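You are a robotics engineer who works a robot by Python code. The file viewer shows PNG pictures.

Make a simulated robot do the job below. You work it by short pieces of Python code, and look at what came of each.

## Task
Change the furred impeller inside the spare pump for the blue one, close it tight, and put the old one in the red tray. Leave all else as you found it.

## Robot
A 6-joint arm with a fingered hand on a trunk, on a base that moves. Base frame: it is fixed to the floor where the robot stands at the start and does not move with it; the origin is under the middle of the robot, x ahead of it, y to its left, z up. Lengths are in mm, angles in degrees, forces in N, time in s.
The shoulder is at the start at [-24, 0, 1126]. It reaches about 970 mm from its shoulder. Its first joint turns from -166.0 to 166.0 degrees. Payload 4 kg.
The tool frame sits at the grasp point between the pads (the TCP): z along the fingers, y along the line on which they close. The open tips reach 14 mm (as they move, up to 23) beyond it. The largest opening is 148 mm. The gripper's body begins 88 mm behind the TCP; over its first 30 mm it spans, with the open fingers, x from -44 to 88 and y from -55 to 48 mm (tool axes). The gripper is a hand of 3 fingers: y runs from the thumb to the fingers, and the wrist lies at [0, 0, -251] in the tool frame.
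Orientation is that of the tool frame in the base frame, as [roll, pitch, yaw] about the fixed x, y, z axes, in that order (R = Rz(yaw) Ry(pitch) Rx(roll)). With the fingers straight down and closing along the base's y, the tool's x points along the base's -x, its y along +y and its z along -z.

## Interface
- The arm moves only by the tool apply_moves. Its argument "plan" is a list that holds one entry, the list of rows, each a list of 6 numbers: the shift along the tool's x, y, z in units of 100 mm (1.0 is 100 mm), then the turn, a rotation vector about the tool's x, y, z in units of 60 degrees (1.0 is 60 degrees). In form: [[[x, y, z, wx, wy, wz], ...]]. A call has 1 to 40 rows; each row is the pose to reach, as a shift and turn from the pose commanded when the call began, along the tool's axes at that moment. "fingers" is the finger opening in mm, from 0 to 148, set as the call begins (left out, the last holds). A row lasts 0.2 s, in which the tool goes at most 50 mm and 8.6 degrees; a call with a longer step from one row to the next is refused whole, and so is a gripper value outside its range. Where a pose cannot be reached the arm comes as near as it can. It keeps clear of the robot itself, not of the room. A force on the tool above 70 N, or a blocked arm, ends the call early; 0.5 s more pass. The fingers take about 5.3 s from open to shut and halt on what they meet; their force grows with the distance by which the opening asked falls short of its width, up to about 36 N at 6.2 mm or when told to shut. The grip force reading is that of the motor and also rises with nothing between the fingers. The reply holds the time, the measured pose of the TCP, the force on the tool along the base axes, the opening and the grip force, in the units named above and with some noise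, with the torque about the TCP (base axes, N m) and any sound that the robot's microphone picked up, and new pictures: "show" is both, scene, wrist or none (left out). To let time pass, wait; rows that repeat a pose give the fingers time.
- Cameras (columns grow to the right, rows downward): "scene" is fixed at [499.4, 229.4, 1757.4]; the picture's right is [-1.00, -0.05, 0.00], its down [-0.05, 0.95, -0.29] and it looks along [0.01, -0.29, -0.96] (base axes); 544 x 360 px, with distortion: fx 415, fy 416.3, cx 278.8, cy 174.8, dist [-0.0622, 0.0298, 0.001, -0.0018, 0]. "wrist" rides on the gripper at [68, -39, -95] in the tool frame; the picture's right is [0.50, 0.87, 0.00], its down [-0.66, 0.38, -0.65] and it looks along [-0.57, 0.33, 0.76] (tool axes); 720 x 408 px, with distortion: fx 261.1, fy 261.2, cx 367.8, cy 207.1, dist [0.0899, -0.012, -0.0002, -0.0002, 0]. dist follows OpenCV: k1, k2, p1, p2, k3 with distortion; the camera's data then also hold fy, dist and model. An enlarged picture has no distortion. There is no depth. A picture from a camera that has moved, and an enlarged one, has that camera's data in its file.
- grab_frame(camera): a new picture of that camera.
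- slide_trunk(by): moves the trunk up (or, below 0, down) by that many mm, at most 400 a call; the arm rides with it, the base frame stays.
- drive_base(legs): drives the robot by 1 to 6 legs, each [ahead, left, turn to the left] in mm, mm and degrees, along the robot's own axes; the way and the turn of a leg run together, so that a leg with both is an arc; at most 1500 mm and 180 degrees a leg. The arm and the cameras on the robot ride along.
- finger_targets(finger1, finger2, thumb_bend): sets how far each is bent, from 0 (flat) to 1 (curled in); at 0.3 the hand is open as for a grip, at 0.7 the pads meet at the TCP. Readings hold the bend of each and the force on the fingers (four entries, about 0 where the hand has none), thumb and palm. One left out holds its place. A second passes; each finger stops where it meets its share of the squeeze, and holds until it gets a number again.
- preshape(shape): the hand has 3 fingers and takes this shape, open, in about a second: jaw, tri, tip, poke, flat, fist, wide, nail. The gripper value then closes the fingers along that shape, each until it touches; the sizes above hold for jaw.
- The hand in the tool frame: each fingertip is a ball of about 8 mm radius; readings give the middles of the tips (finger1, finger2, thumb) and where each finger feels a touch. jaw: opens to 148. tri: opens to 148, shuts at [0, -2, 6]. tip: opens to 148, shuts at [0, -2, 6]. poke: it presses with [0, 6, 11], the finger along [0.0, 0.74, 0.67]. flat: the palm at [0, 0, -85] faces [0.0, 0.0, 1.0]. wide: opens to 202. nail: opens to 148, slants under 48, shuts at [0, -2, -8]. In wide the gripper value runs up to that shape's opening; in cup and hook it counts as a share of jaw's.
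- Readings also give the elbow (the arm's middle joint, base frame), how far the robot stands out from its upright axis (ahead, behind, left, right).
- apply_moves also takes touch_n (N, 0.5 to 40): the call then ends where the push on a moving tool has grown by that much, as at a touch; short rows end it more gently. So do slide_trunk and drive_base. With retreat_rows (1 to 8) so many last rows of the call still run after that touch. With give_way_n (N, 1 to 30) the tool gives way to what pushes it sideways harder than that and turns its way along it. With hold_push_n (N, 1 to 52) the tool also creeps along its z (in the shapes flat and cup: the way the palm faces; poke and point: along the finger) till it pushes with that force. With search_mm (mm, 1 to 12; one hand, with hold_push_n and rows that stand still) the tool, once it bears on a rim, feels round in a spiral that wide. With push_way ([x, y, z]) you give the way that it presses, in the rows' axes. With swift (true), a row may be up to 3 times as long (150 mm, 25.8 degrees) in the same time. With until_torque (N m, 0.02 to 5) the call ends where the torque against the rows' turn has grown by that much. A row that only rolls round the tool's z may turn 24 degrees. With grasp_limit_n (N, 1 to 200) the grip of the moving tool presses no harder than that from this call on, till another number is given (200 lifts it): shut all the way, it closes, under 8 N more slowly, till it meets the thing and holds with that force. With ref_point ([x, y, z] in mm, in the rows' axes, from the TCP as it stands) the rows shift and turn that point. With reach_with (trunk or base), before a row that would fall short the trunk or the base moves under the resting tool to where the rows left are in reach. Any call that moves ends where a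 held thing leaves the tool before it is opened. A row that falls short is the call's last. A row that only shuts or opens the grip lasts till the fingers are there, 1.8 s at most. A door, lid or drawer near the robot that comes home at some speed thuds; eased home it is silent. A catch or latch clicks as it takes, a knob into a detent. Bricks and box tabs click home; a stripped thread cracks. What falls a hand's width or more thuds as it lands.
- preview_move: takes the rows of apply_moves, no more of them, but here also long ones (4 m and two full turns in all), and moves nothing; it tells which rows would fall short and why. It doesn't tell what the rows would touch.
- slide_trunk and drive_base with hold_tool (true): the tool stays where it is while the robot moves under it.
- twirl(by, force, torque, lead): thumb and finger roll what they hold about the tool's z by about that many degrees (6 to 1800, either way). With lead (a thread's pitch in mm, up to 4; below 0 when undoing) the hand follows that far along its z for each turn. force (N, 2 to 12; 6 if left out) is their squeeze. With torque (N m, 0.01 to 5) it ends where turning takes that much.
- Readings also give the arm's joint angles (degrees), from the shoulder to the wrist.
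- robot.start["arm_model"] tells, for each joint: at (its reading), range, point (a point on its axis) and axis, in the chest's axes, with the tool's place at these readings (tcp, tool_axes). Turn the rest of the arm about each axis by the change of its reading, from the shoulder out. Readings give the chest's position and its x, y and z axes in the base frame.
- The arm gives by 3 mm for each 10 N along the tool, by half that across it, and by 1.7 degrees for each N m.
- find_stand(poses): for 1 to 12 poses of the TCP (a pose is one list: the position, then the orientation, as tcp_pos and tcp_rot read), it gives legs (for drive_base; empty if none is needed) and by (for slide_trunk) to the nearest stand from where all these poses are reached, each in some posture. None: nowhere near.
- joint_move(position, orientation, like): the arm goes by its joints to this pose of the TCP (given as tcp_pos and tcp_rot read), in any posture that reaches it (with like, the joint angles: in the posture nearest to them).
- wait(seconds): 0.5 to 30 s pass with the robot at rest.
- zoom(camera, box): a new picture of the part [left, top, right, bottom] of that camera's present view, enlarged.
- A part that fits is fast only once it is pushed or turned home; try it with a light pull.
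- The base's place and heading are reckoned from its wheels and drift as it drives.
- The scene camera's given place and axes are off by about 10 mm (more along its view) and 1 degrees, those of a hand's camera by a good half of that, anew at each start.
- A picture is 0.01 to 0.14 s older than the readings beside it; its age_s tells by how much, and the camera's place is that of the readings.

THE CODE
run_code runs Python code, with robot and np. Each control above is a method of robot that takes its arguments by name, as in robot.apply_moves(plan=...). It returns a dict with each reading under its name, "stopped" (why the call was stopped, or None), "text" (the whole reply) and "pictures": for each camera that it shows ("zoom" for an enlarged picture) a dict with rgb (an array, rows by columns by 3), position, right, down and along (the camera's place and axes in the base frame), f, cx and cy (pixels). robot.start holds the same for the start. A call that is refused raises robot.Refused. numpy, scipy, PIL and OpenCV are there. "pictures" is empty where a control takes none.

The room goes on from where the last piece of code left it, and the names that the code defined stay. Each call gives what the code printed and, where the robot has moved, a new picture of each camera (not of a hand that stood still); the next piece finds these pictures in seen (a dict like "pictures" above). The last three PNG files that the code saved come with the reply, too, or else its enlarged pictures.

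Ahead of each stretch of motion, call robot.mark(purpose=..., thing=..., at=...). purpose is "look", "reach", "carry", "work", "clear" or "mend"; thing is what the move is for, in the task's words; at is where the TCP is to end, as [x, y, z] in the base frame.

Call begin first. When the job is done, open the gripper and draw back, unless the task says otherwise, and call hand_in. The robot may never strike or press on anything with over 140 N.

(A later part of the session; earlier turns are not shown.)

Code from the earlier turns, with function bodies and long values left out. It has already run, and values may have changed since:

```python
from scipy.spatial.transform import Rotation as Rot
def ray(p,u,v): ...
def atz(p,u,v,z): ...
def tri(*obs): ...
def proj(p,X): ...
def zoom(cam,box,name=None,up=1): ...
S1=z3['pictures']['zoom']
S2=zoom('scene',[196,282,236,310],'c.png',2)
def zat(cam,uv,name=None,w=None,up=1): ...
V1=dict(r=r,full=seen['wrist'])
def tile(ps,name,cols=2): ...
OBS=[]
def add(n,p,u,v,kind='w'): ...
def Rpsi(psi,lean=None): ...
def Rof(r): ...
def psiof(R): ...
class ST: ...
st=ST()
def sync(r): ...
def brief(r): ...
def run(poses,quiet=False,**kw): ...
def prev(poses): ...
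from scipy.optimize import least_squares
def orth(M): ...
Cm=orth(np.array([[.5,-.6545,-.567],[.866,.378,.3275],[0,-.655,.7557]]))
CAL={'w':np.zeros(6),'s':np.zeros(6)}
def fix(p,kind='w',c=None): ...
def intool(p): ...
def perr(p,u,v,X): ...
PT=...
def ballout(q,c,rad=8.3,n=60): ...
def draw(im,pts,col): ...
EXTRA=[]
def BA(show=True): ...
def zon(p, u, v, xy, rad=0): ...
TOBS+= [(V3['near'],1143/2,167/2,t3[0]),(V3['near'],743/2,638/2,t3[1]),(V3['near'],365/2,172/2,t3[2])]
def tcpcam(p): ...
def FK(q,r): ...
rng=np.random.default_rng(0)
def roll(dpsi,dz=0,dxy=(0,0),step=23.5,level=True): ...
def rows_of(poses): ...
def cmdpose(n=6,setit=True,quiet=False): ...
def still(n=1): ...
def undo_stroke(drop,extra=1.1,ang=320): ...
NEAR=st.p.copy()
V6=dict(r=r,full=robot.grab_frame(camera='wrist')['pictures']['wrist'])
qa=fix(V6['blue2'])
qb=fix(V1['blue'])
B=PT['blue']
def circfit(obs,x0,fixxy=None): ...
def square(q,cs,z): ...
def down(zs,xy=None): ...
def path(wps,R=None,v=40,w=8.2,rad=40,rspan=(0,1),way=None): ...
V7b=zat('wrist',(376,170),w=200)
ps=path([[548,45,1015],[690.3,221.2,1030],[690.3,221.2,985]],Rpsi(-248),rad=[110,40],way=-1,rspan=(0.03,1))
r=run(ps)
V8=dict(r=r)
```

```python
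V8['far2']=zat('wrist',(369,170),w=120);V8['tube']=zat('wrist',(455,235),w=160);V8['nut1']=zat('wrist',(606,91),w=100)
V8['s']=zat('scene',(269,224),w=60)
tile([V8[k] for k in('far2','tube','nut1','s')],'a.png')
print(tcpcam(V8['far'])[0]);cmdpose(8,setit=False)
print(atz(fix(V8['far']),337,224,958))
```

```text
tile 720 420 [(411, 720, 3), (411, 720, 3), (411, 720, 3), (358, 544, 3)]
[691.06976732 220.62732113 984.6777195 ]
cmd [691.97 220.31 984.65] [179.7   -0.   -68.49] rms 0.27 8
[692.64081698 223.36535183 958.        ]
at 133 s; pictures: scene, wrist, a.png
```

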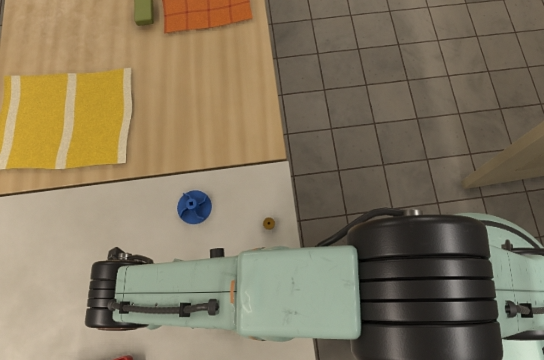

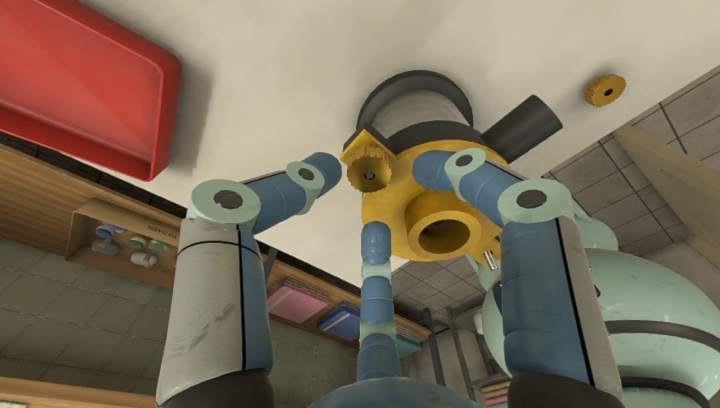

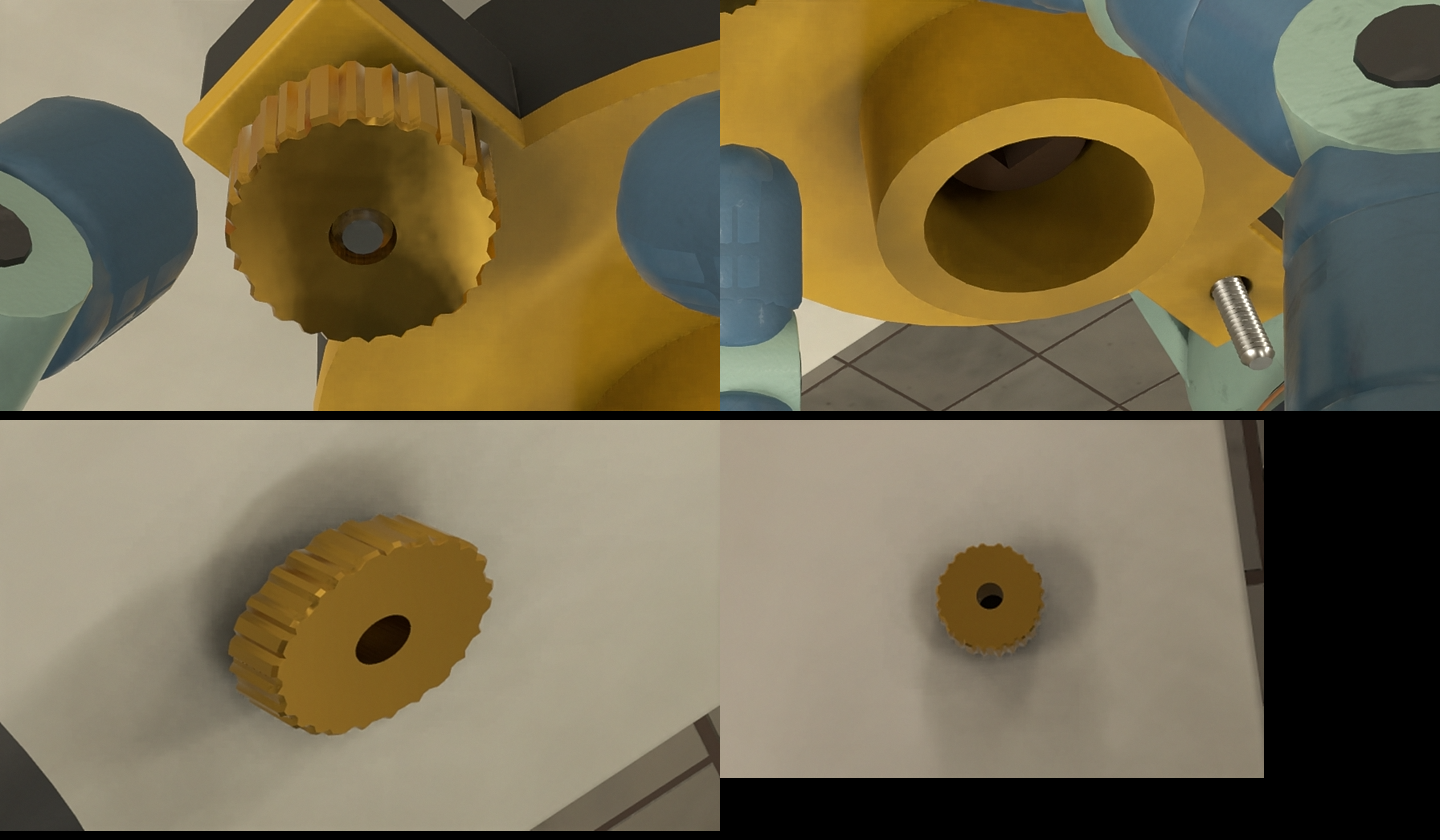

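```python
def cmdpose(n=8,setit=True,quiet=False):
    D=[]
    for i in range(n):
        t=rng.uniform(-250,250,3) if i%2==0 else -t+rng.uniform(-3,3,3);w=np.r_[rng.uniform(-70,70,2),rng.uniform(-150,150)]
        o=robot.preview_move(plan=[[[*map(float,t/100),*map(float,w/60)]]])
        k=[k for k in o if k.startswith('fingertips')]
        if k: D.append((t,Rot.from_rotvec(np.radians(w)).as_matrix(),np.array(o[k[0]],float)))
        else: print(o['text'])
    def res(x):
        R=Rot.from_rotvec(x[3:6]).as_matrix()@st.R;T=x[6:].reshape(3,3)
        return np.concatenate([((x[:3]+R@t+(R@M@T.T).T)-F).ravel() for t,M,F in D])
    s=least_squares(res,np.r_[st.p,0,0,0,np.array(st.r['fingertips']).ravel()])
    p=s.x[:3];R=Rot.from_rotvec(s.x[3:6]).as_matrix()@st.R
    if not quiet: print('cmd',p.round(2),Rot.from_matrix(R).as_euler('xyz',degrees=True).round(2),'rms',np.sqrt(np.mean(s.fun**2)).round(2),len(D))
    assert np.linalg.norm(p-st.r['tcp_pos'])<25 and np.sqrt(np.mean(s.fun**2))<.6
    if setit: st.p,st.R=p,R
    return s.x[6:].reshape(3,3)
cmdpose();cmdpose()
add('far',V8['far2'],363,236.5);add('tube',V8['tube'],1039-720,217);add('near',V8['tube'],1259-720,363)
PT['nut1']=np.array([548,45,815.])
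add('nut1',V8['nut1'],383,640-420);add('nut1',V8['s'],989.5-720,595.5-420,'s');add('nut1',V7b,368,322)
BA()
```

```text
cmd [691.99 220.39 984.58] [ 1.7984e+02  1.0000e-01 -6.8340e+01] rms 0.26 8
cmd [691.98 220.28 984.59] [ 1.7985e+02  7.0000e-02 -6.8270e+01] rms 0.29 8
near w [-0.18 -0.52]
far w [0.25 0.24]
blue w [-0.14  0.2 ]
tube w [ 0.41 -0.54]
near s [-0.19 -0.28]
far s [-0.47  0.15]
blue s [0.21 0.01]
tube s [0.29 0.23]
near w [0.22 0.49]
far w [-1.97  0.51]
tube w [0.22 2.35]
near w [-0.9  -0.49]
far w [ 0.74 -0.17]
blue w [ 0.02 -0.07]
near w [0.15 1.47]
far w [-0.87  0.18]
tube w [-0.45 -0.52]
near w [-0.35 -0.06]
nut1 w [-0.03 -0.03]
nut1 s [ 0.1 -0.1]
nut1 w [0.12 0.02]
tip [ 0.81 -2.01]
tip [-0.66  0.51]
tip [ 0.46 -0.48]
tip [ 1.35 -1.1 ]
tip [0.51 0.33]
tip [ 0.14 -0.78]
tip [ 1.12 -0.27]
tip [0.39 0.93]
tip [-0.18 -0.48]
cam [-4.25  0.02 -8.76  0.66  0.07  0.16] [0.44 0.46 0.66 0.13 0.12 0.18]
scene [ 5.79 -3.14 27.43  0.3  -1.47 -0.49]
near [558.3 201.3 957.3] [0.3 0.3 0.6]
far [691.7 222.7 957.3] [0.5 0.5 0.6]
tube [625.2 211.9 965. ] [0.4 0.4 0.9]
blue [723.5  17.3 834.6] [1.2 0.6 1.1]
nut1 [548.   47.1 816.1] [0.6 0.6 1. ]
at 133 s; pictures: scene, wrist
```

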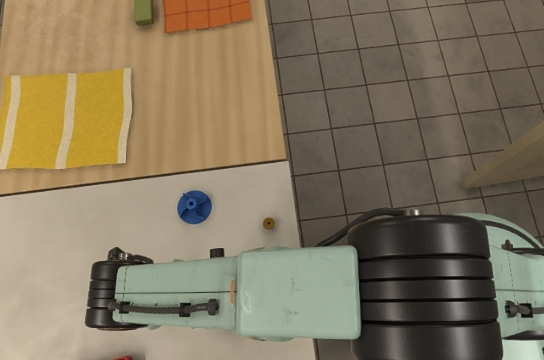

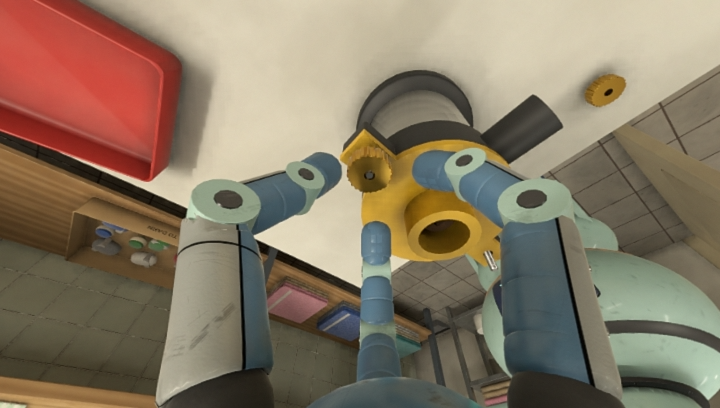

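```python
r=run(path([[692.4,223.0,959]],Rpsi(-248),v=12),fingers=36)
Va=zat('wrist',(376,190),w=120)
r=run(still(),fingers=0,grasp_limit_n=15)
Vb=zat('wrist',(376,190),w=120)
tile([Va,Vb],'a.png')
```

```text
time_s: 133.7 | tcp_pos: [692.0, 223.1, 958.7] | tcp_rot: [179.7, 0.0, -68.4] | ft_force: [-0.2, 0.7, 0.0] | torque: [0.01, 0.0, 0.04] | gripper_width: 37.1 | grasp_force: 0.0 | bend: [0.6, 0.6, 0.6] | finger forces: [0.1, 0.0, 0.0, 0.0, 0.0, 0.0] | fingertips: [[21.8, 13.0, 5.6], [-21.8, 12.8, 6.1], [-0.2, -25.8, 6.4]] | joint angles: [4.9, 26.5, 0.0, 98.6, 0.7, 47.7, 162.0] | psi 111.6
   >> joints allow a turn about the tool's z of: [10.0, -330.0]
time_s: 135.2 | tcp_pos: [691.9, 223.4, 958.6] | tcp_rot: [179.7, 0.0, -68.4] | ft_force: [0.5, 1.2, -0.2] | torque: [0.04, 0.03, 0.01] | gripper_width: 23.5 | grasp_force: 10.0 | bend: [0.65, 0.65, 0.63] | finger forces: [7.5, 9.2, 0.0, 0.1, 8.8, 0.1] | fingertips: [[16.1, 9.0, 4.4], [-14.7, 8.6, 5.5], [0.7, -19.1, 5.0]] | joint angles: [4.9, 26.5, 0.0, 98.6, 0.8, 47.6, 162.0] | psi 111.6
   >> mean force: [-0.07, 0.47, 0.15]
   >> touch: [[10.9, 6.0, 5.0], [-11.6, 6.2, 5.0], [2.2, -14.4, 4.9]]
   >> joints allow a turn about the tool's z of: [10.0, -330.0]
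tile 720 420 [(411, 720, 3), (411, 720, 3)]
at 135 s; pictures: scene, wrist, a.png
```

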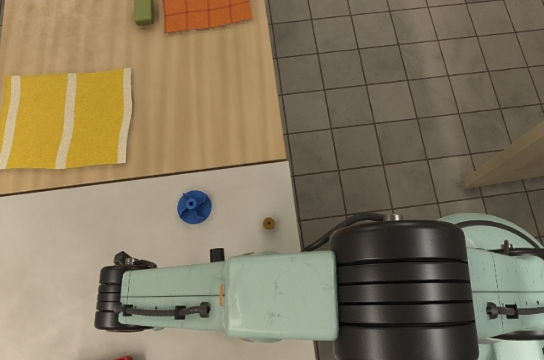

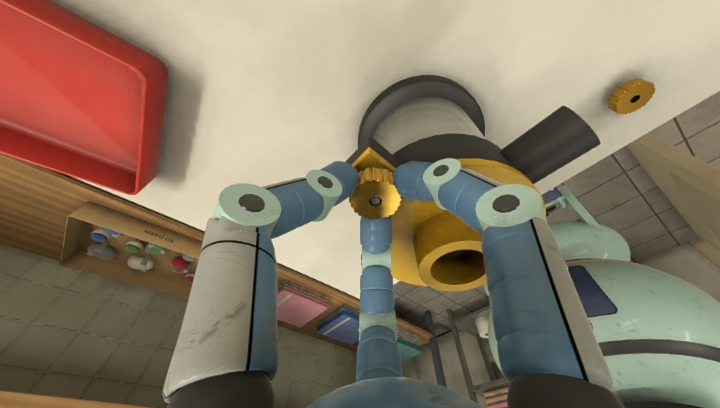

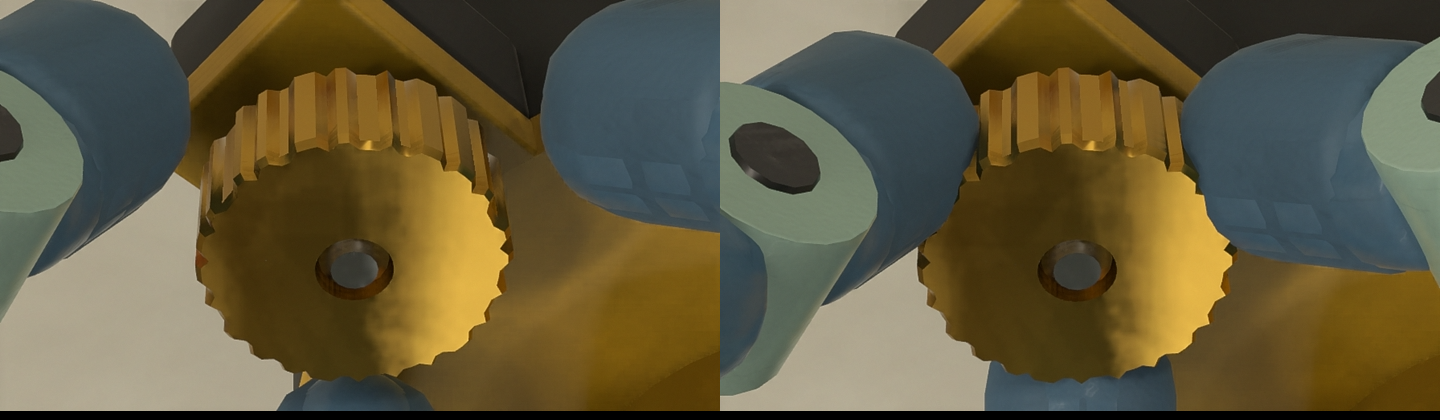

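```python
add('far',Va,354.5,269)
robot.mark(purpose='work',thing='far cover nut of the spare pump',at=[692,223,964])
r=run(roll(8,step=4));ims=[zat('wrist',(376,190),w=120)]
r=run(roll(17,step=6));ims.append(zat('wrist',(376,190),w=120))
if abs(r['torque'][2])<0.25:
    r=run(roll(300,dz=0.7),until_torque=0.6);ims.append(zat('wrist',(376,190),w=120))
tile(ims,'a.png')
```

```text
time_s: 136.0 | tcp_pos: [692.3, 223.0, 958.8] | tcp_rot: [179.9, 0.1, -60.0] | ft_force: [-2.4, 0.7, -0.1] | torque: [0.07, 0.03, -0.04] | gripper_width: 22.3 | grasp_force: 14.9 | bend: [0.65, 0.65, 0.64] | finger forces: [10.7, 13.1, 0.2, 0.0, 11.0, 0.1] | fingertips: [[14.9, 10.1, 4.6], [-15.2, 9.3, 5.4], [0.7, -19.1, 5.0]] | joint angles: [5.0, 26.4, 0.0, 98.7, 0.9, 47.4, 153.6] | psi 120.0
   >> touch: [[10.8, 5.8, 5.5], [-11.5, 6.0, 6.2], [0.9, -12.6, 5.0]]
   >> joints allow a turn about the tool's z of: [20.0, -320.0]
time_s: 137.8 | tcp_pos: [692.1, 222.8, 959.1] | tcp_rot: [179.8, 0.2, -42.9] | ft_force: [-3.5, 0.2, -2.9] | torque: [-0.01, 0.03, -0.03] | gripper_width: 22.4 | grasp_force: 15.4 | bend: [0.65, 0.65, 0.64] | finger forces: [11.8, 13.8, 0.0, 0.0, 12.5, 0.0] | fingertips: [[15.8, 8.6, 4.8], [-15.0, 9.0, 5.2], [0.7, -19.1, 5.0]] | joint angles: [5.0, 26.4, 0.0, 98.6, 1.0, 47.7, 136.3] | psi 137.1
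   >> touch: [[11.0, 5.7, 4.5], [-10.3, 5.8, 4.8], [1.3, -14.2, 4.7]]
   >> joints allow a turn about the tool's z of: [30.0, -310.0]
time_s: 141.0 | tcp_pos: [692.2, 224.3, 960.0] | tcp_rot: [179.7, 0.1, -103.0] | ft_force: [-1.2, 1.1, -0.1] | torque: [0.03, 0.0, -0.02] | gripper_width: 22.2 | grasp_force: 14.5 | bend: [0.65, 0.65, 0.64] | finger forces: [12.2, 13.7, 0.0, 0.1, 13.0, 0.1] | fingertips: [[15.8, 8.6, 4.8], [-15.0, 9.0, 5.2], [-0.4, -19.3, 6.1]] | joint angles: [5.0, 26.4, 0.0, 98.5, 1.2, 47.8, -163.6] | psi 77.0
   >> touch: [[11.6, 6.1, 4.2], [-11.5, 5.6, 5.2], [0.9, -13.7, 5.8]]
   >> joints allow a turn about the tool's z of: [330.0, -10.0]
tile 720 420 [(411, 720, 3), (411, 720, 3), (411, 720, 3)]
at 141 s; pictures: scene, wrist, a.png
```

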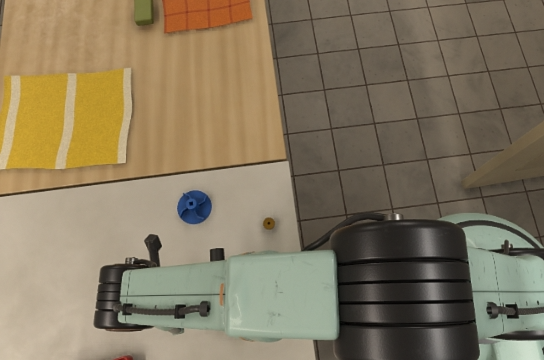

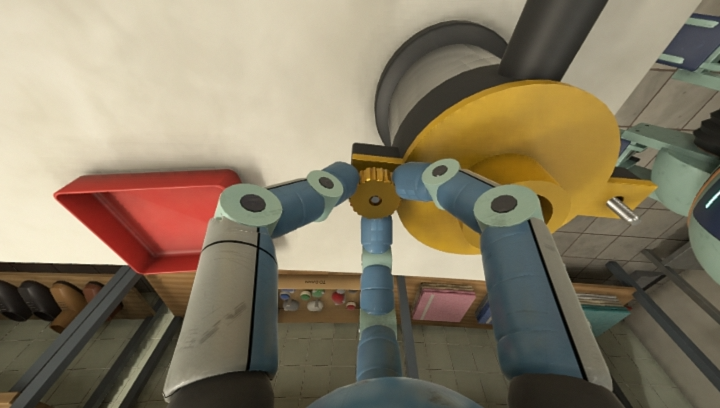

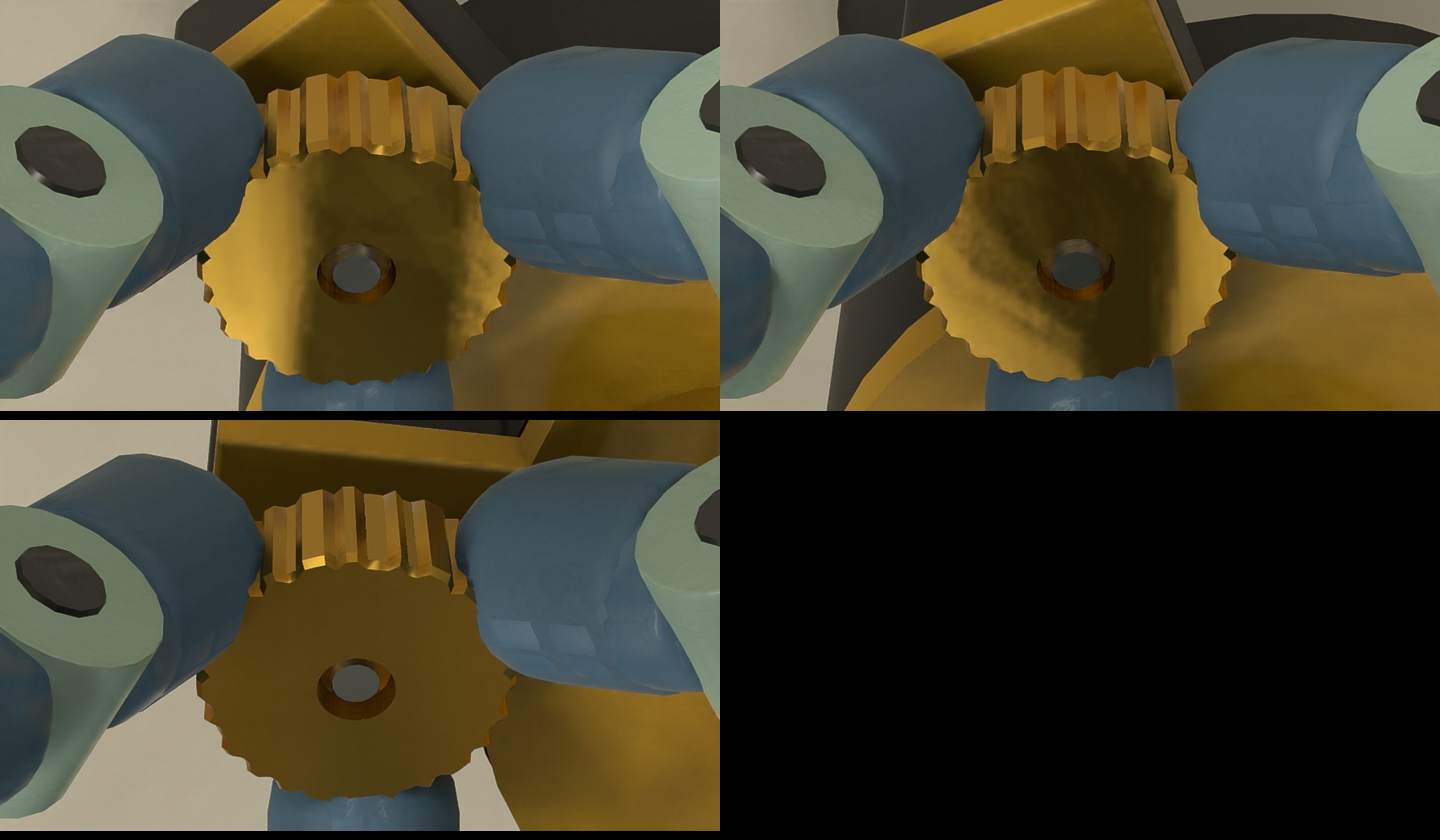

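```python
ims=[]
for i in range(4):
    r=undo_stroke(1.0 if i<2 else 0,extra=0 if i<3 else 1.0,ang=325)
    if r is None: break
tile(ims[1::2],'a.png')
```

```text
150.8 [693.1, 223.9, 959.3] 959.6 open [1.2, 0.4, 0.0] [0.0, 0.1, 0.0, 0.1, 0.0, 0.0] end [0.8, 1.4, -0.4] [0.02, 0.02, -0.04] 21.6 -164.2 None []
160.0 [691.6, 222.4, 958.5] 959.5 open [-0.1, -0.2, 0.5] [0.0, 0.0, 0.0, 0.0, 0.0, 0.1] end [-0.7, 3.0, 0.0] [0.03, 0.01, -0.04] 22.7 -163.5 None []
168.7 [693.7, 223.6, 960.1] 960.4 open [0.1, -0.5, 1.0] [0.1, 0.1, 0.0, 0.0, 0.0, 0.0] end [-0.6, -1.2, 0.6] [0.01, 0.0, -0.03] 20.3 -163.5 None []
178.3 [692.9, 222.6, 962.8] 962.3 open [-0.6, -0.3, -1.0] [0.0, 0.1, 0.0, 0.1, 0.0, 0.1] end [0.0, -0.6, -1.1] [0.02, -0.02, -0.05] 19.8 -163.2 None []
tile 720 420 [(411, 720, 3), (411, 720, 3), (411, 720, 3), (411, 720, 3)]
at 178 s; pictures: scene, wrist, a.png
```

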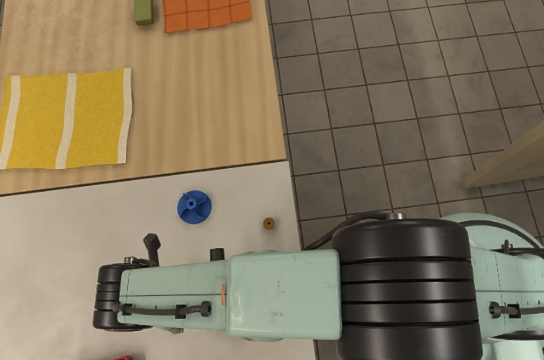

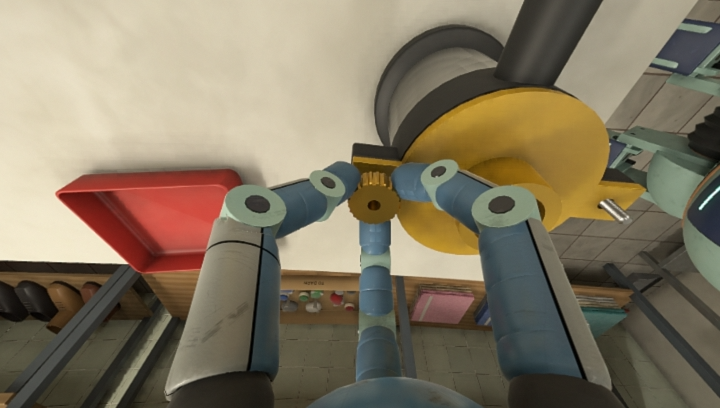

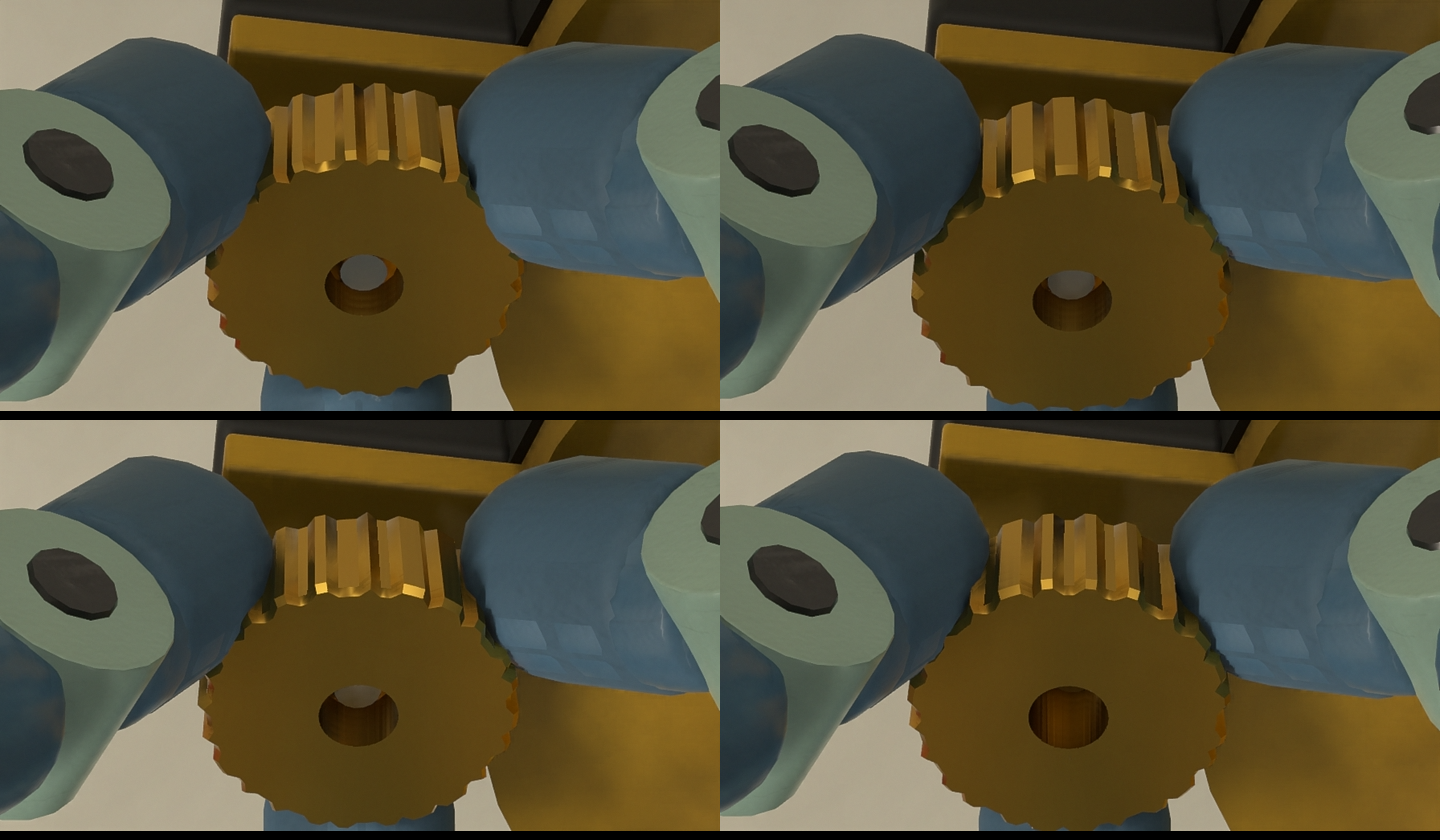

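```python
cmdpose();FAR=st.p.copy()
robot.mark(purpose='carry',thing='far cover nut of the spare pump',at=[795,145,814])
r=run(path([st.p+[0,0,16]],v=5),touch_n=6)
assert not r['stopped']
ps=path([st.p+[0,0,22],[795,145,1000],[795,145,824]],Rpsi(45),rad=[20,60])
r=run(ps)
assert not r['stopped']
r=run(down(list(np.arange(821,808,-1.5))),touch_n=3)
V9=zat('wrist',(376,170),'a.png',w=200,up=2)
```

```text
cmd [692.4  222.98 962.34] [ 179.98    0.   -103.06] rms 0.28 8
time_s: 180.6 | tcp_pos: [692.0, 223.1, 977.8] | tcp_rot: [180.0, -0.2, -103.3] | ft_force: [0.3, 0.0, -1.3] | torque: [0.0, -0.02, 0.01] | gripper_width: 19.9 | grasp_force: 14.8 | bend: [0.65, 0.65, 0.65] | finger forces: [13.4, 12.8, 0.1, 0.0, 17.9, 0.0] | fingertips: [[15.2, 7.7, 6.0], [-16.1, 9.4, 5.6], [0.3, -17.9, 5.8]] | joint angles: [5.0, 24.8, 0.0, 97.8, 0.7, 50.0, -163.0] | psi 76.7
   >> touch: [[11.1, 5.0, 6.0], [-11.8, 4.8, 5.1], [0.0, -13.4, 5.5]]
   >> joints allow a turn about the tool's z of: [330.0, -10.0]
time_s: 183.1 | tcp_pos: [794.3, 145.2, 823.2] | tcp_rot: [179.8, 0.0, -135.0] | ft_force: [1.0, -0.2, -0.5] | torque: [0.0, -0.01, -0.03] | gripper_width: 20.5 | grasp_force: 14.4 | bend: [0.66, 0.65, 0.65] | finger forces: [14.0, 11.9, 0.1, 0.0, 18.4, 0.0] | fingertips: [[14.5, 8.0, 5.4], [-16.3, 8.1, 5.0], [0.3, -19.1, 7.2]] | joint angles: [12.8, 52.4, 0.0, 73.2, 2.5, 47.2, -140.4] | psi 45.0
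   >> touch: [[11.4, 3.8, 4.9], [-11.9, 4.6, 5.5], [-0.6, -13.9, 6.5]]
   >> joints allow a turn about the tool's z of: [310.0, -30.0]
time_s: 185.0 | tcp_pos: [794.4, 145.7, 815.5] | tcp_rot: [179.9, 0.1, -134.9] | ft_force: [0.8, -0.2, 0.5] | torque: [0.01, -0.01, 0.03] | gripper_width: 20.4 | grasp_force: 15.0 | bend: [0.65, 0.65, 0.65] | finger forces: [13.3, 11.9, 0.0, 0.0, 19.3, 0.1] | fingertips: [[14.5, 8.0, 5.4], [-16.3, 8.1, 5.0], [-0.3, -19.3, 5.8]] | joint angles: [12.7, 53.4, 0.0, 72.6, 2.5, 46.7, -140.3] | psi 45.1
   >> touch: [[11.2, 3.8, 5.7], [-12.1, 3.6, 4.3], [0.7, -14.1, 6.4]]
   >> joints allow a turn about the tool's z of: [310.0, -30.0]
   >> stopped in row 7: the force on the tool changed by as much as was asked; the commanded pose now lies on the row's line, as far along as the tool got
at 185 s; pictures: scene, wrist, a.png
```

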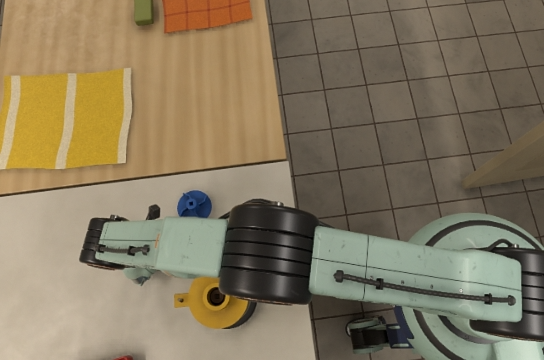

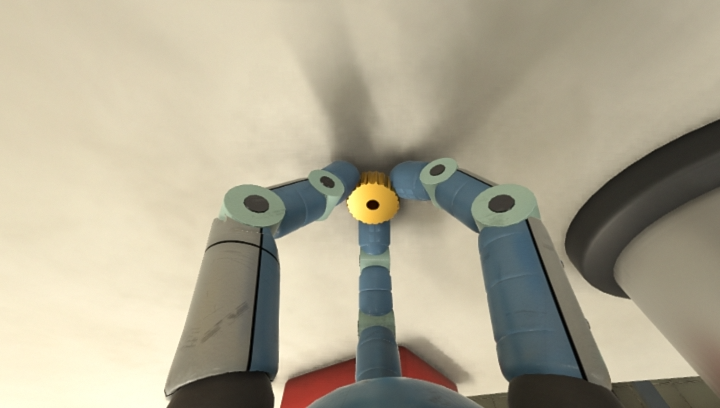

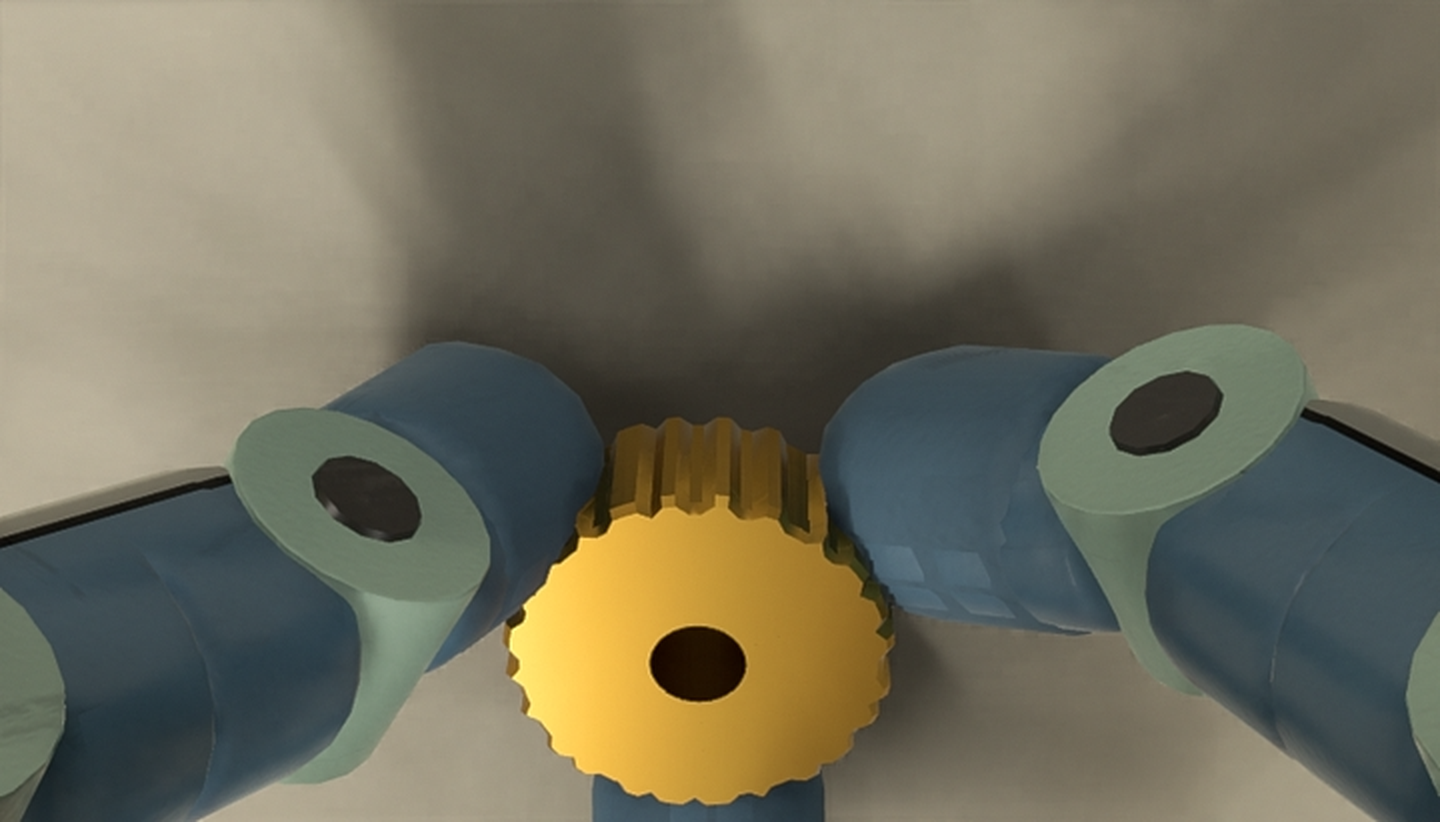

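```python
cmdpose();NUT2=st.p.copy()
robot.mark(purpose='clear',thing='far cover nut of the spare pump',at=[795,145,850])
r=run(still(),fingers=42,quiet=True)
V9b=zat('wrist',(376,170),w=200)
C=(NEAR+FAR)[:2]/2;print(C,np.linalg.norm((FAR-NEAR)[:2]),np.degrees(np.arctan2(*(FAR-NEAR)[1::-1])))
robot.mark(purpose='reach',thing='cover of the spare pump',at=[625.5,212.2,961])
ps=path([[795,145,1020],[625.5,212.2,1040],[625.5,212.2,992]],Rpsi(14),rad=[90,45],rspan=(0.1,0.9))
r=run(ps,fingers=66)
V10=dict(r=r);V10['c']=zat('wrist',(376,160),'b.png',w=380,up=2)
print(proj(fix(V10['c']),PT['tube'])*2)
V10['s']=zat('scene',proj(fix(seen['scene'],'s'),[795,145,815]),w=60)
tile([V9b,V10['s']],'a.png')
```

```text
cmd [795.09 145.22 815.93] [ 1.7999e+02 -2.0000e-02 -1.3503e+02] rms 0.23 8
[625.33755673 212.16558836] 135.85253575570354 9.16323917956681
time_s: 189.0 | tcp_pos: [625.1, 211.1, 990.9] | tcp_rot: [-180.0, 0.1, -165.8] | ft_force: [0.7, 0.5, 0.0] | torque: [-0.01, 0.05, 0.01] | gripper_width: 65.7 | grasp_force: 0.1 | bend: [0.52, 0.52, 0.52] | finger forces: [0.0, 0.0, 0.0, 0.0, 0.0, 0.1] | fingertips: [[34.8, 19.6, 5.8], [-35.5, 20.4, 6.1], [-0.7, -40.9, 5.8]] | joint angles: [6.0, 15.1, 0.0, 111.8, 1.2, 45.5, -101.9] | psi 14.2
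   >> joints allow a turn about the tool's z of: [270.0, -70.0]
[718.90228587 476.69591488]
tile 720 420 [(411, 720, 3), (358, 544, 3)]
at 189 s; pictures: scene, wrist, b.png, a.png
```

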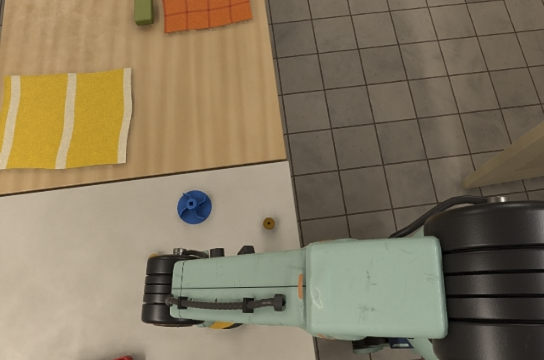

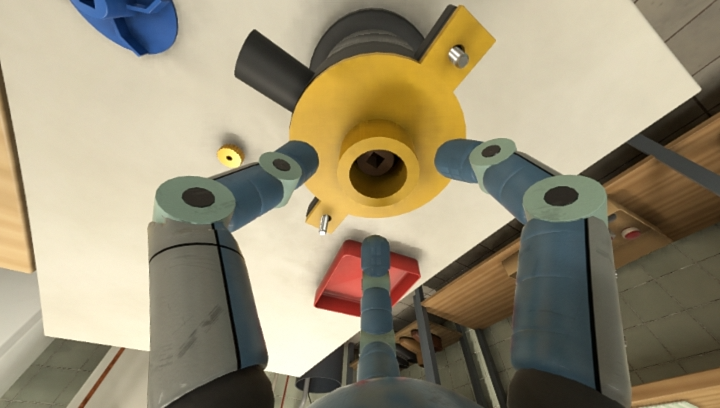

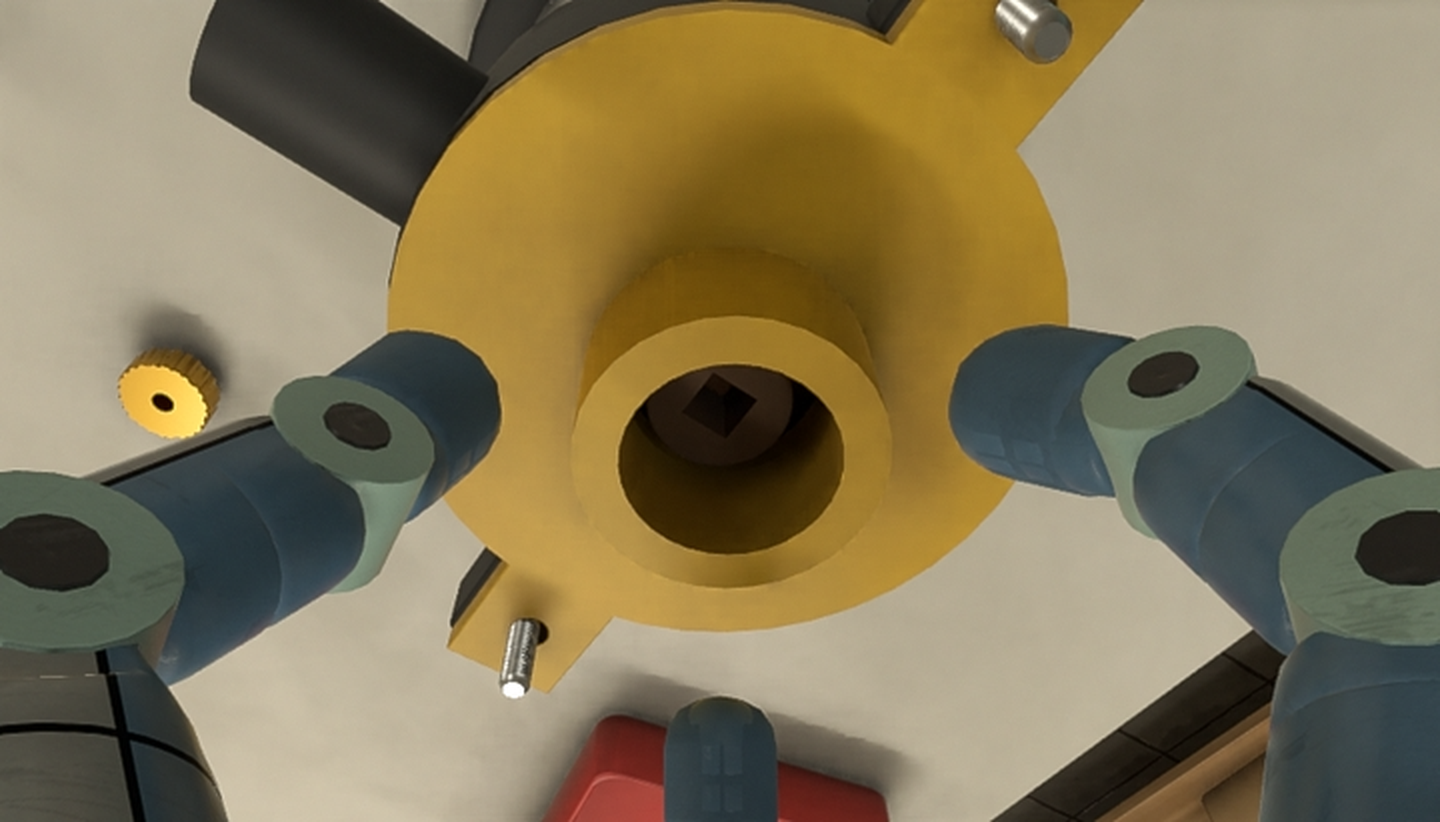

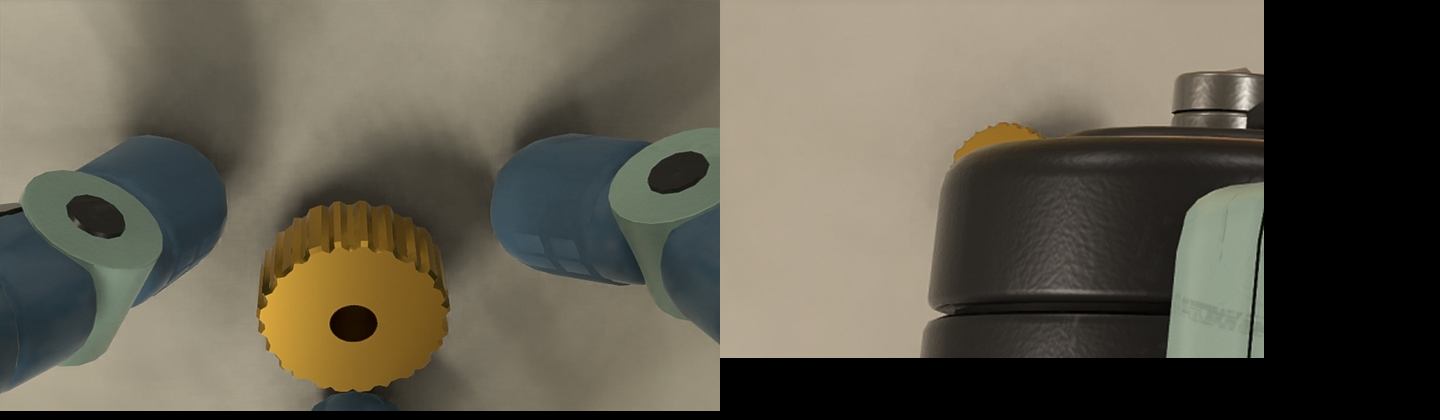

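```python
V10['near']=zat('wrist',(460,55),w=100);V10['far']=zat('wrist',(324,224),w=80);V10['nut2']=zat('wrist',(230,157),w=80);V10['tube']=zat('wrist',(378,168),w=150)
tile([V10[k] for k in('near','far','nut2','tube')],'a.png')
```

```text
tile 720 420 [(411, 720, 3), (411, 720, 3), (411, 720, 3), (411, 720, 3)]
at 189 s; pictures: a.png
```

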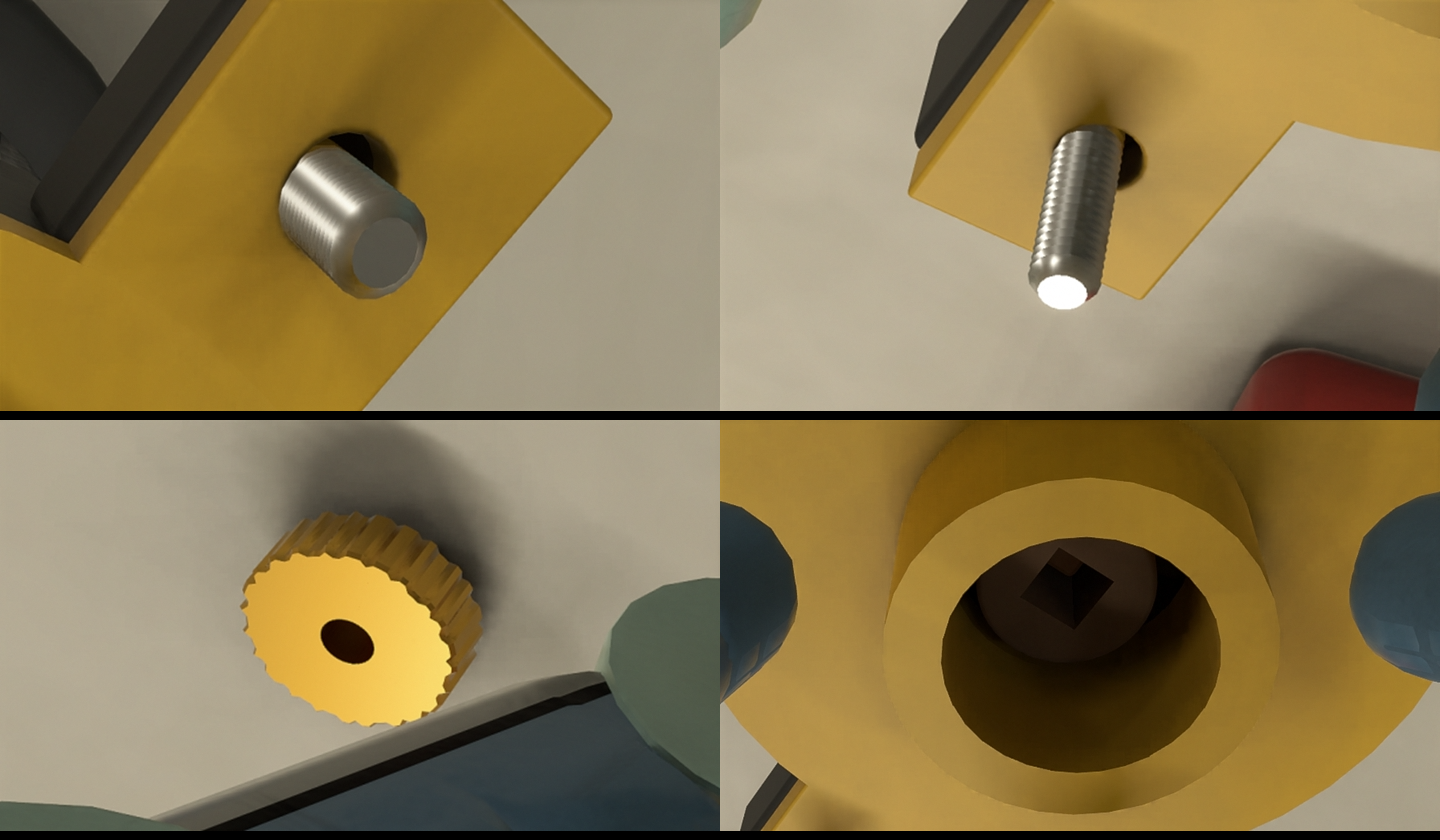

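```python
add('near',V10['near'],385.5,252.5);add('far',V10['far'],1062-720,292)
PT['nut2']=np.array([795,145,816.]);add('nut2',V10['nut2'],347.5,641.5-420);add('nut2',V9b,353.5,323.5)
PT['old']=np.array([625,212,940.]);add('old',V10['tube'],1067.5-720,589-420);add('old',S2,572/2,363.5/2,'s')
OBS[:]=[o for o in OBS if o[0]!='tube'];PT.pop('tube')
EXTRA[:]=[('near',0,558.3,.5),('near',1,201.4,.5),('far',0,692.4,.5),('far',1,223.0,.5)]
def vkey(p): return tuple(np.round(p['position'],1))
VOFF={}
def BA(show=False):
    names=list(PT);views=sorted({vkey(p) for n,p,u,v,k in OBS if k=='w'});nP=12+3*len(names)
    pre=[]
    for n,p,u,v,k in OBS:
        C=orth(np.array([p['right'],p['down'],p['along']]).T);o,d=ray(p,u,v);pre.append((n,k,o,C,C.T@d,views.index(vkey(p)) if k=='w' else -1))
    for p,u,v,X in TOBS:
        o,d=ray(intool(p),u,v);pre.append((X,'t',o,Cm,Cm.T@d,-1))
    def res(x,verbose=False):
        cw,cs=x[:6],x[6:12];P={n:x[12+3*i:15+3*i] for i,n in enumerate(names)};V=x[nP:].reshape(-1,6)
        Rw,Rs=[Rot.from_rotvec(np.radians(c[3:])).as_matrix() for c in(cw,cs)];RV=Rot.from_rotvec(np.radians(V[:,3:])).as_matrix()
        out=[cw[:3]/[4,4,7],cw[3:]/.5,cs[:3]/[10,10,25],cs[3:]/1,(V/[.6,.6,.6,.12,.12,.12]).ravel()]
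        for n,k,o,C,dc,vi in pre:
            c,Rc=(cs,Rs) if k=='s' else (cw,Rw)
            oo=o+C@c[:3];d=C@Rc@dc
            if vi>=0: oo=oo+V[vi,:3];d=RV[vi]@d
            X=n if k=='t' else P[n]
            e=(X-oo)-d*((X-oo)@d);out.append(e/(1.0 if k=='t' else .2))
            if verbose: print(n,k,e.round(2))
        for n,ax,val,sg in EXTRA: out.append([(P[n][ax]-val)/sg])
        out.append([(P['near'][2]-P['far'][2])/.1,(P['nut1'][2]-P['nut2'][2])/.1])
        return np.concatenate(out)
    x0=np.r_[CAL['w'],CAL['s'],np.concatenate([PT[n] for n in names]),np.zeros(6*len(views))]
    s=least_squares(res,x0,loss='soft_l1',f_scale=2);sd=np.sqrt(np.diag(np.linalg.inv(s.jac.T@s.jac)))
    CAL['w'],CAL['s']=s.x[:6],s.x[6:12]
    for v,o in zip(views,s.x[nP:].reshape(-1,6)):
        VOFF[v]=o
        if show: print(np.array(v),o.round(2))
    if show: res(s.x,True)
    print('cam',s.x[:6].round(2),sd[:6].round(2));print('scene',s.x[6:12].round(2))
    for i,n in enumerate(names): PT[n]=s.x[12+3*i:15+3*i];print(n,PT[n].round(1),sd[12+3*i:15+3*i].round(1))
def fixv(p):
    q=fix(p);o=VOFF.get(vkey(p))
    if o is not None:
        q['position']=q['position']+o[:3];M=Rot.from_rotvec(np.radians(o[3:])).as_matrix()
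        for k in('right','down','along'): q[k]=M@q[k]
    return q
BA(True)
qa=fixv(V10['tube']);qb=fixv(V8['tube'])
ob=[(qa,942-720,655-420),(qa,1221-720,650-420),(qa,1085-720,537-420),(qa,1080-720,772-420)]
print(circfit(ob+[(qb,924-720,228),(qb,1154-720,200),(qb,1060-720,136),(qb,1020-720,292)],[625,212,965,16]))
for z in (963,964,965,966):
    P=np.array([atz(*o,z) for o in ob]);s=least_squares(lambda x:np.linalg.norm(P[:,:2]-x[:2],axis=1)-x[2],[625,212,16]);print(z,s.x.round(1))
```

```text
[481.7  81.8 945.6] [-0.03 -0.08 -0.02 -0.01  0.01 -0.02]
[482.3  83.  910.2] [-0.33 -0.23 -0.15 -0.01  0.03 -0.02]
[ 508.   259.4 1052.7] [ 0.63  0.57  0.01  0.04 -0.04  0.04]
[ 511.8  263.7 1116.4] [-1.08  0.79  1.18  0.05 -0.01  0.44]
[ 525.4    3.6 1250.4] [ 0.24  0.28 -0.25  0.02  0.04 -0.06]
[ 535.3  127.9 1052.9] [-0.09 -1.44 -0.97 -0.12  0.02 -0.01]
[ 568.2  156.1 1085.5] [ 0.81  0.6   0.24  0.03 -0.1  -0.11]
[ 574.   123.2 1075.9] [ 0.21 -0.14  0.07 -0.01 -0.02 -0.03]
[ 752.8  172.5 1079.6] [ 0.2  -0.55 -0.4  -0.03 -0.04 -0.02]
[ 753.7  175.5 1051.9] [-0.66 -0.23  0.29 -0.01  0.06  0.03]
[774.6  68.7 909.9] [-0.23  0.22  0.13  0.02  0.01  0.02]
near w [0.11 0.08 0.07]
far w [-0.08 -0.07 -0.1 ]
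blue w [-0.    0.01 -0.  ]
near s [-0.08  0.04 -0.01]
far s [-0.06  0.01 -0.02]
blue s [ 0.01 -0.01  0.  ]
near w [-0.29 -0.26  0.  ]
far w [0.17 0.41 0.08]
near w [0.06 0.06 0.  ]
far w [ 0.02 -0.02  0.01]
blue w [-0.   -0.01 -0.  ]
near w [-0.01 -0.11 -0.09]
far w [ 0.02 -0.12 -0.06]
near w [-0.02  0.04  0.03]
nut1 w [ 0.01  0.02 -0.02]
nut1 s [0.02 0.01 0.  ]
nut1 w [-0.04 -0.03 -0.02]
far w [-0.07 -0.02  0.03]
near w [0.12 0.12 0.04]
far w [ 0.04 -0.09 -0.01]
nut2 w [ 0.03 -0.02  0.02]
nut2 w [-0.03  0.02  0.01]
old w [-0.11  0.05 -0.02]
old s [ 0.11 -0.05  0.02]
[31.1 18.1  5.5] t [-1.88  0.32 -0.84]
[-30.2  18.5   5.7] t [0.68 0.47 0.37]
[  0.1 -36.6   6.2] t [-0.48 -0.22 -0.29]
[70.6 41.1  6.1] t [-1.64 -0.12  0.13]
[-71.2  41.1   6.1] t [-0.07 -0.4   0.23]
[ -0.6 -82.6   5.5] t [-0.63  0.17 -0.35]
[25.5 14.1  6.2] t [-0.81 -0.74  0.08]
[-24.5  13.9   6. ] t [ 0.4  -0.59  0.69]
[  0.1 -29.5   5.8] t [-0.23  0.36 -0.2 ]
cam [-4.12  0.28 -8.74  0.75 -0.    0.17] [0.48 0.51 0.66 0.14 0.14 0.14]
scene [ 6.59  0.73 27.88  0.55 -1.53 -0.45]
near [558.6 201.3 956.3] [0.3 0.3 0.7]
far [692.2 223.  956.4] [0.3 0.3 0.7]
blue [723.6  16.8 834.1] [0.9 0.5 1.3]
nut1 [548.3  46.5 815.1] [0.6 0.6 0.9]
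nut2 [795.  143.7 815.1] [0.7 0.7 0.9]
old [625.2 212.3 946.3] [0.4 0.3 1. ]
(array([624.9, 212.8, 963.1,  17. ]), np.float64(0.58))
963 [624.8 213.5  16.9]
964 [624.4 213.   16.8]
965 [624.  212.5  16.7]
966 [623.5 212.   16.5]
at 189 s; pictures: none, as the robot has not moved
```

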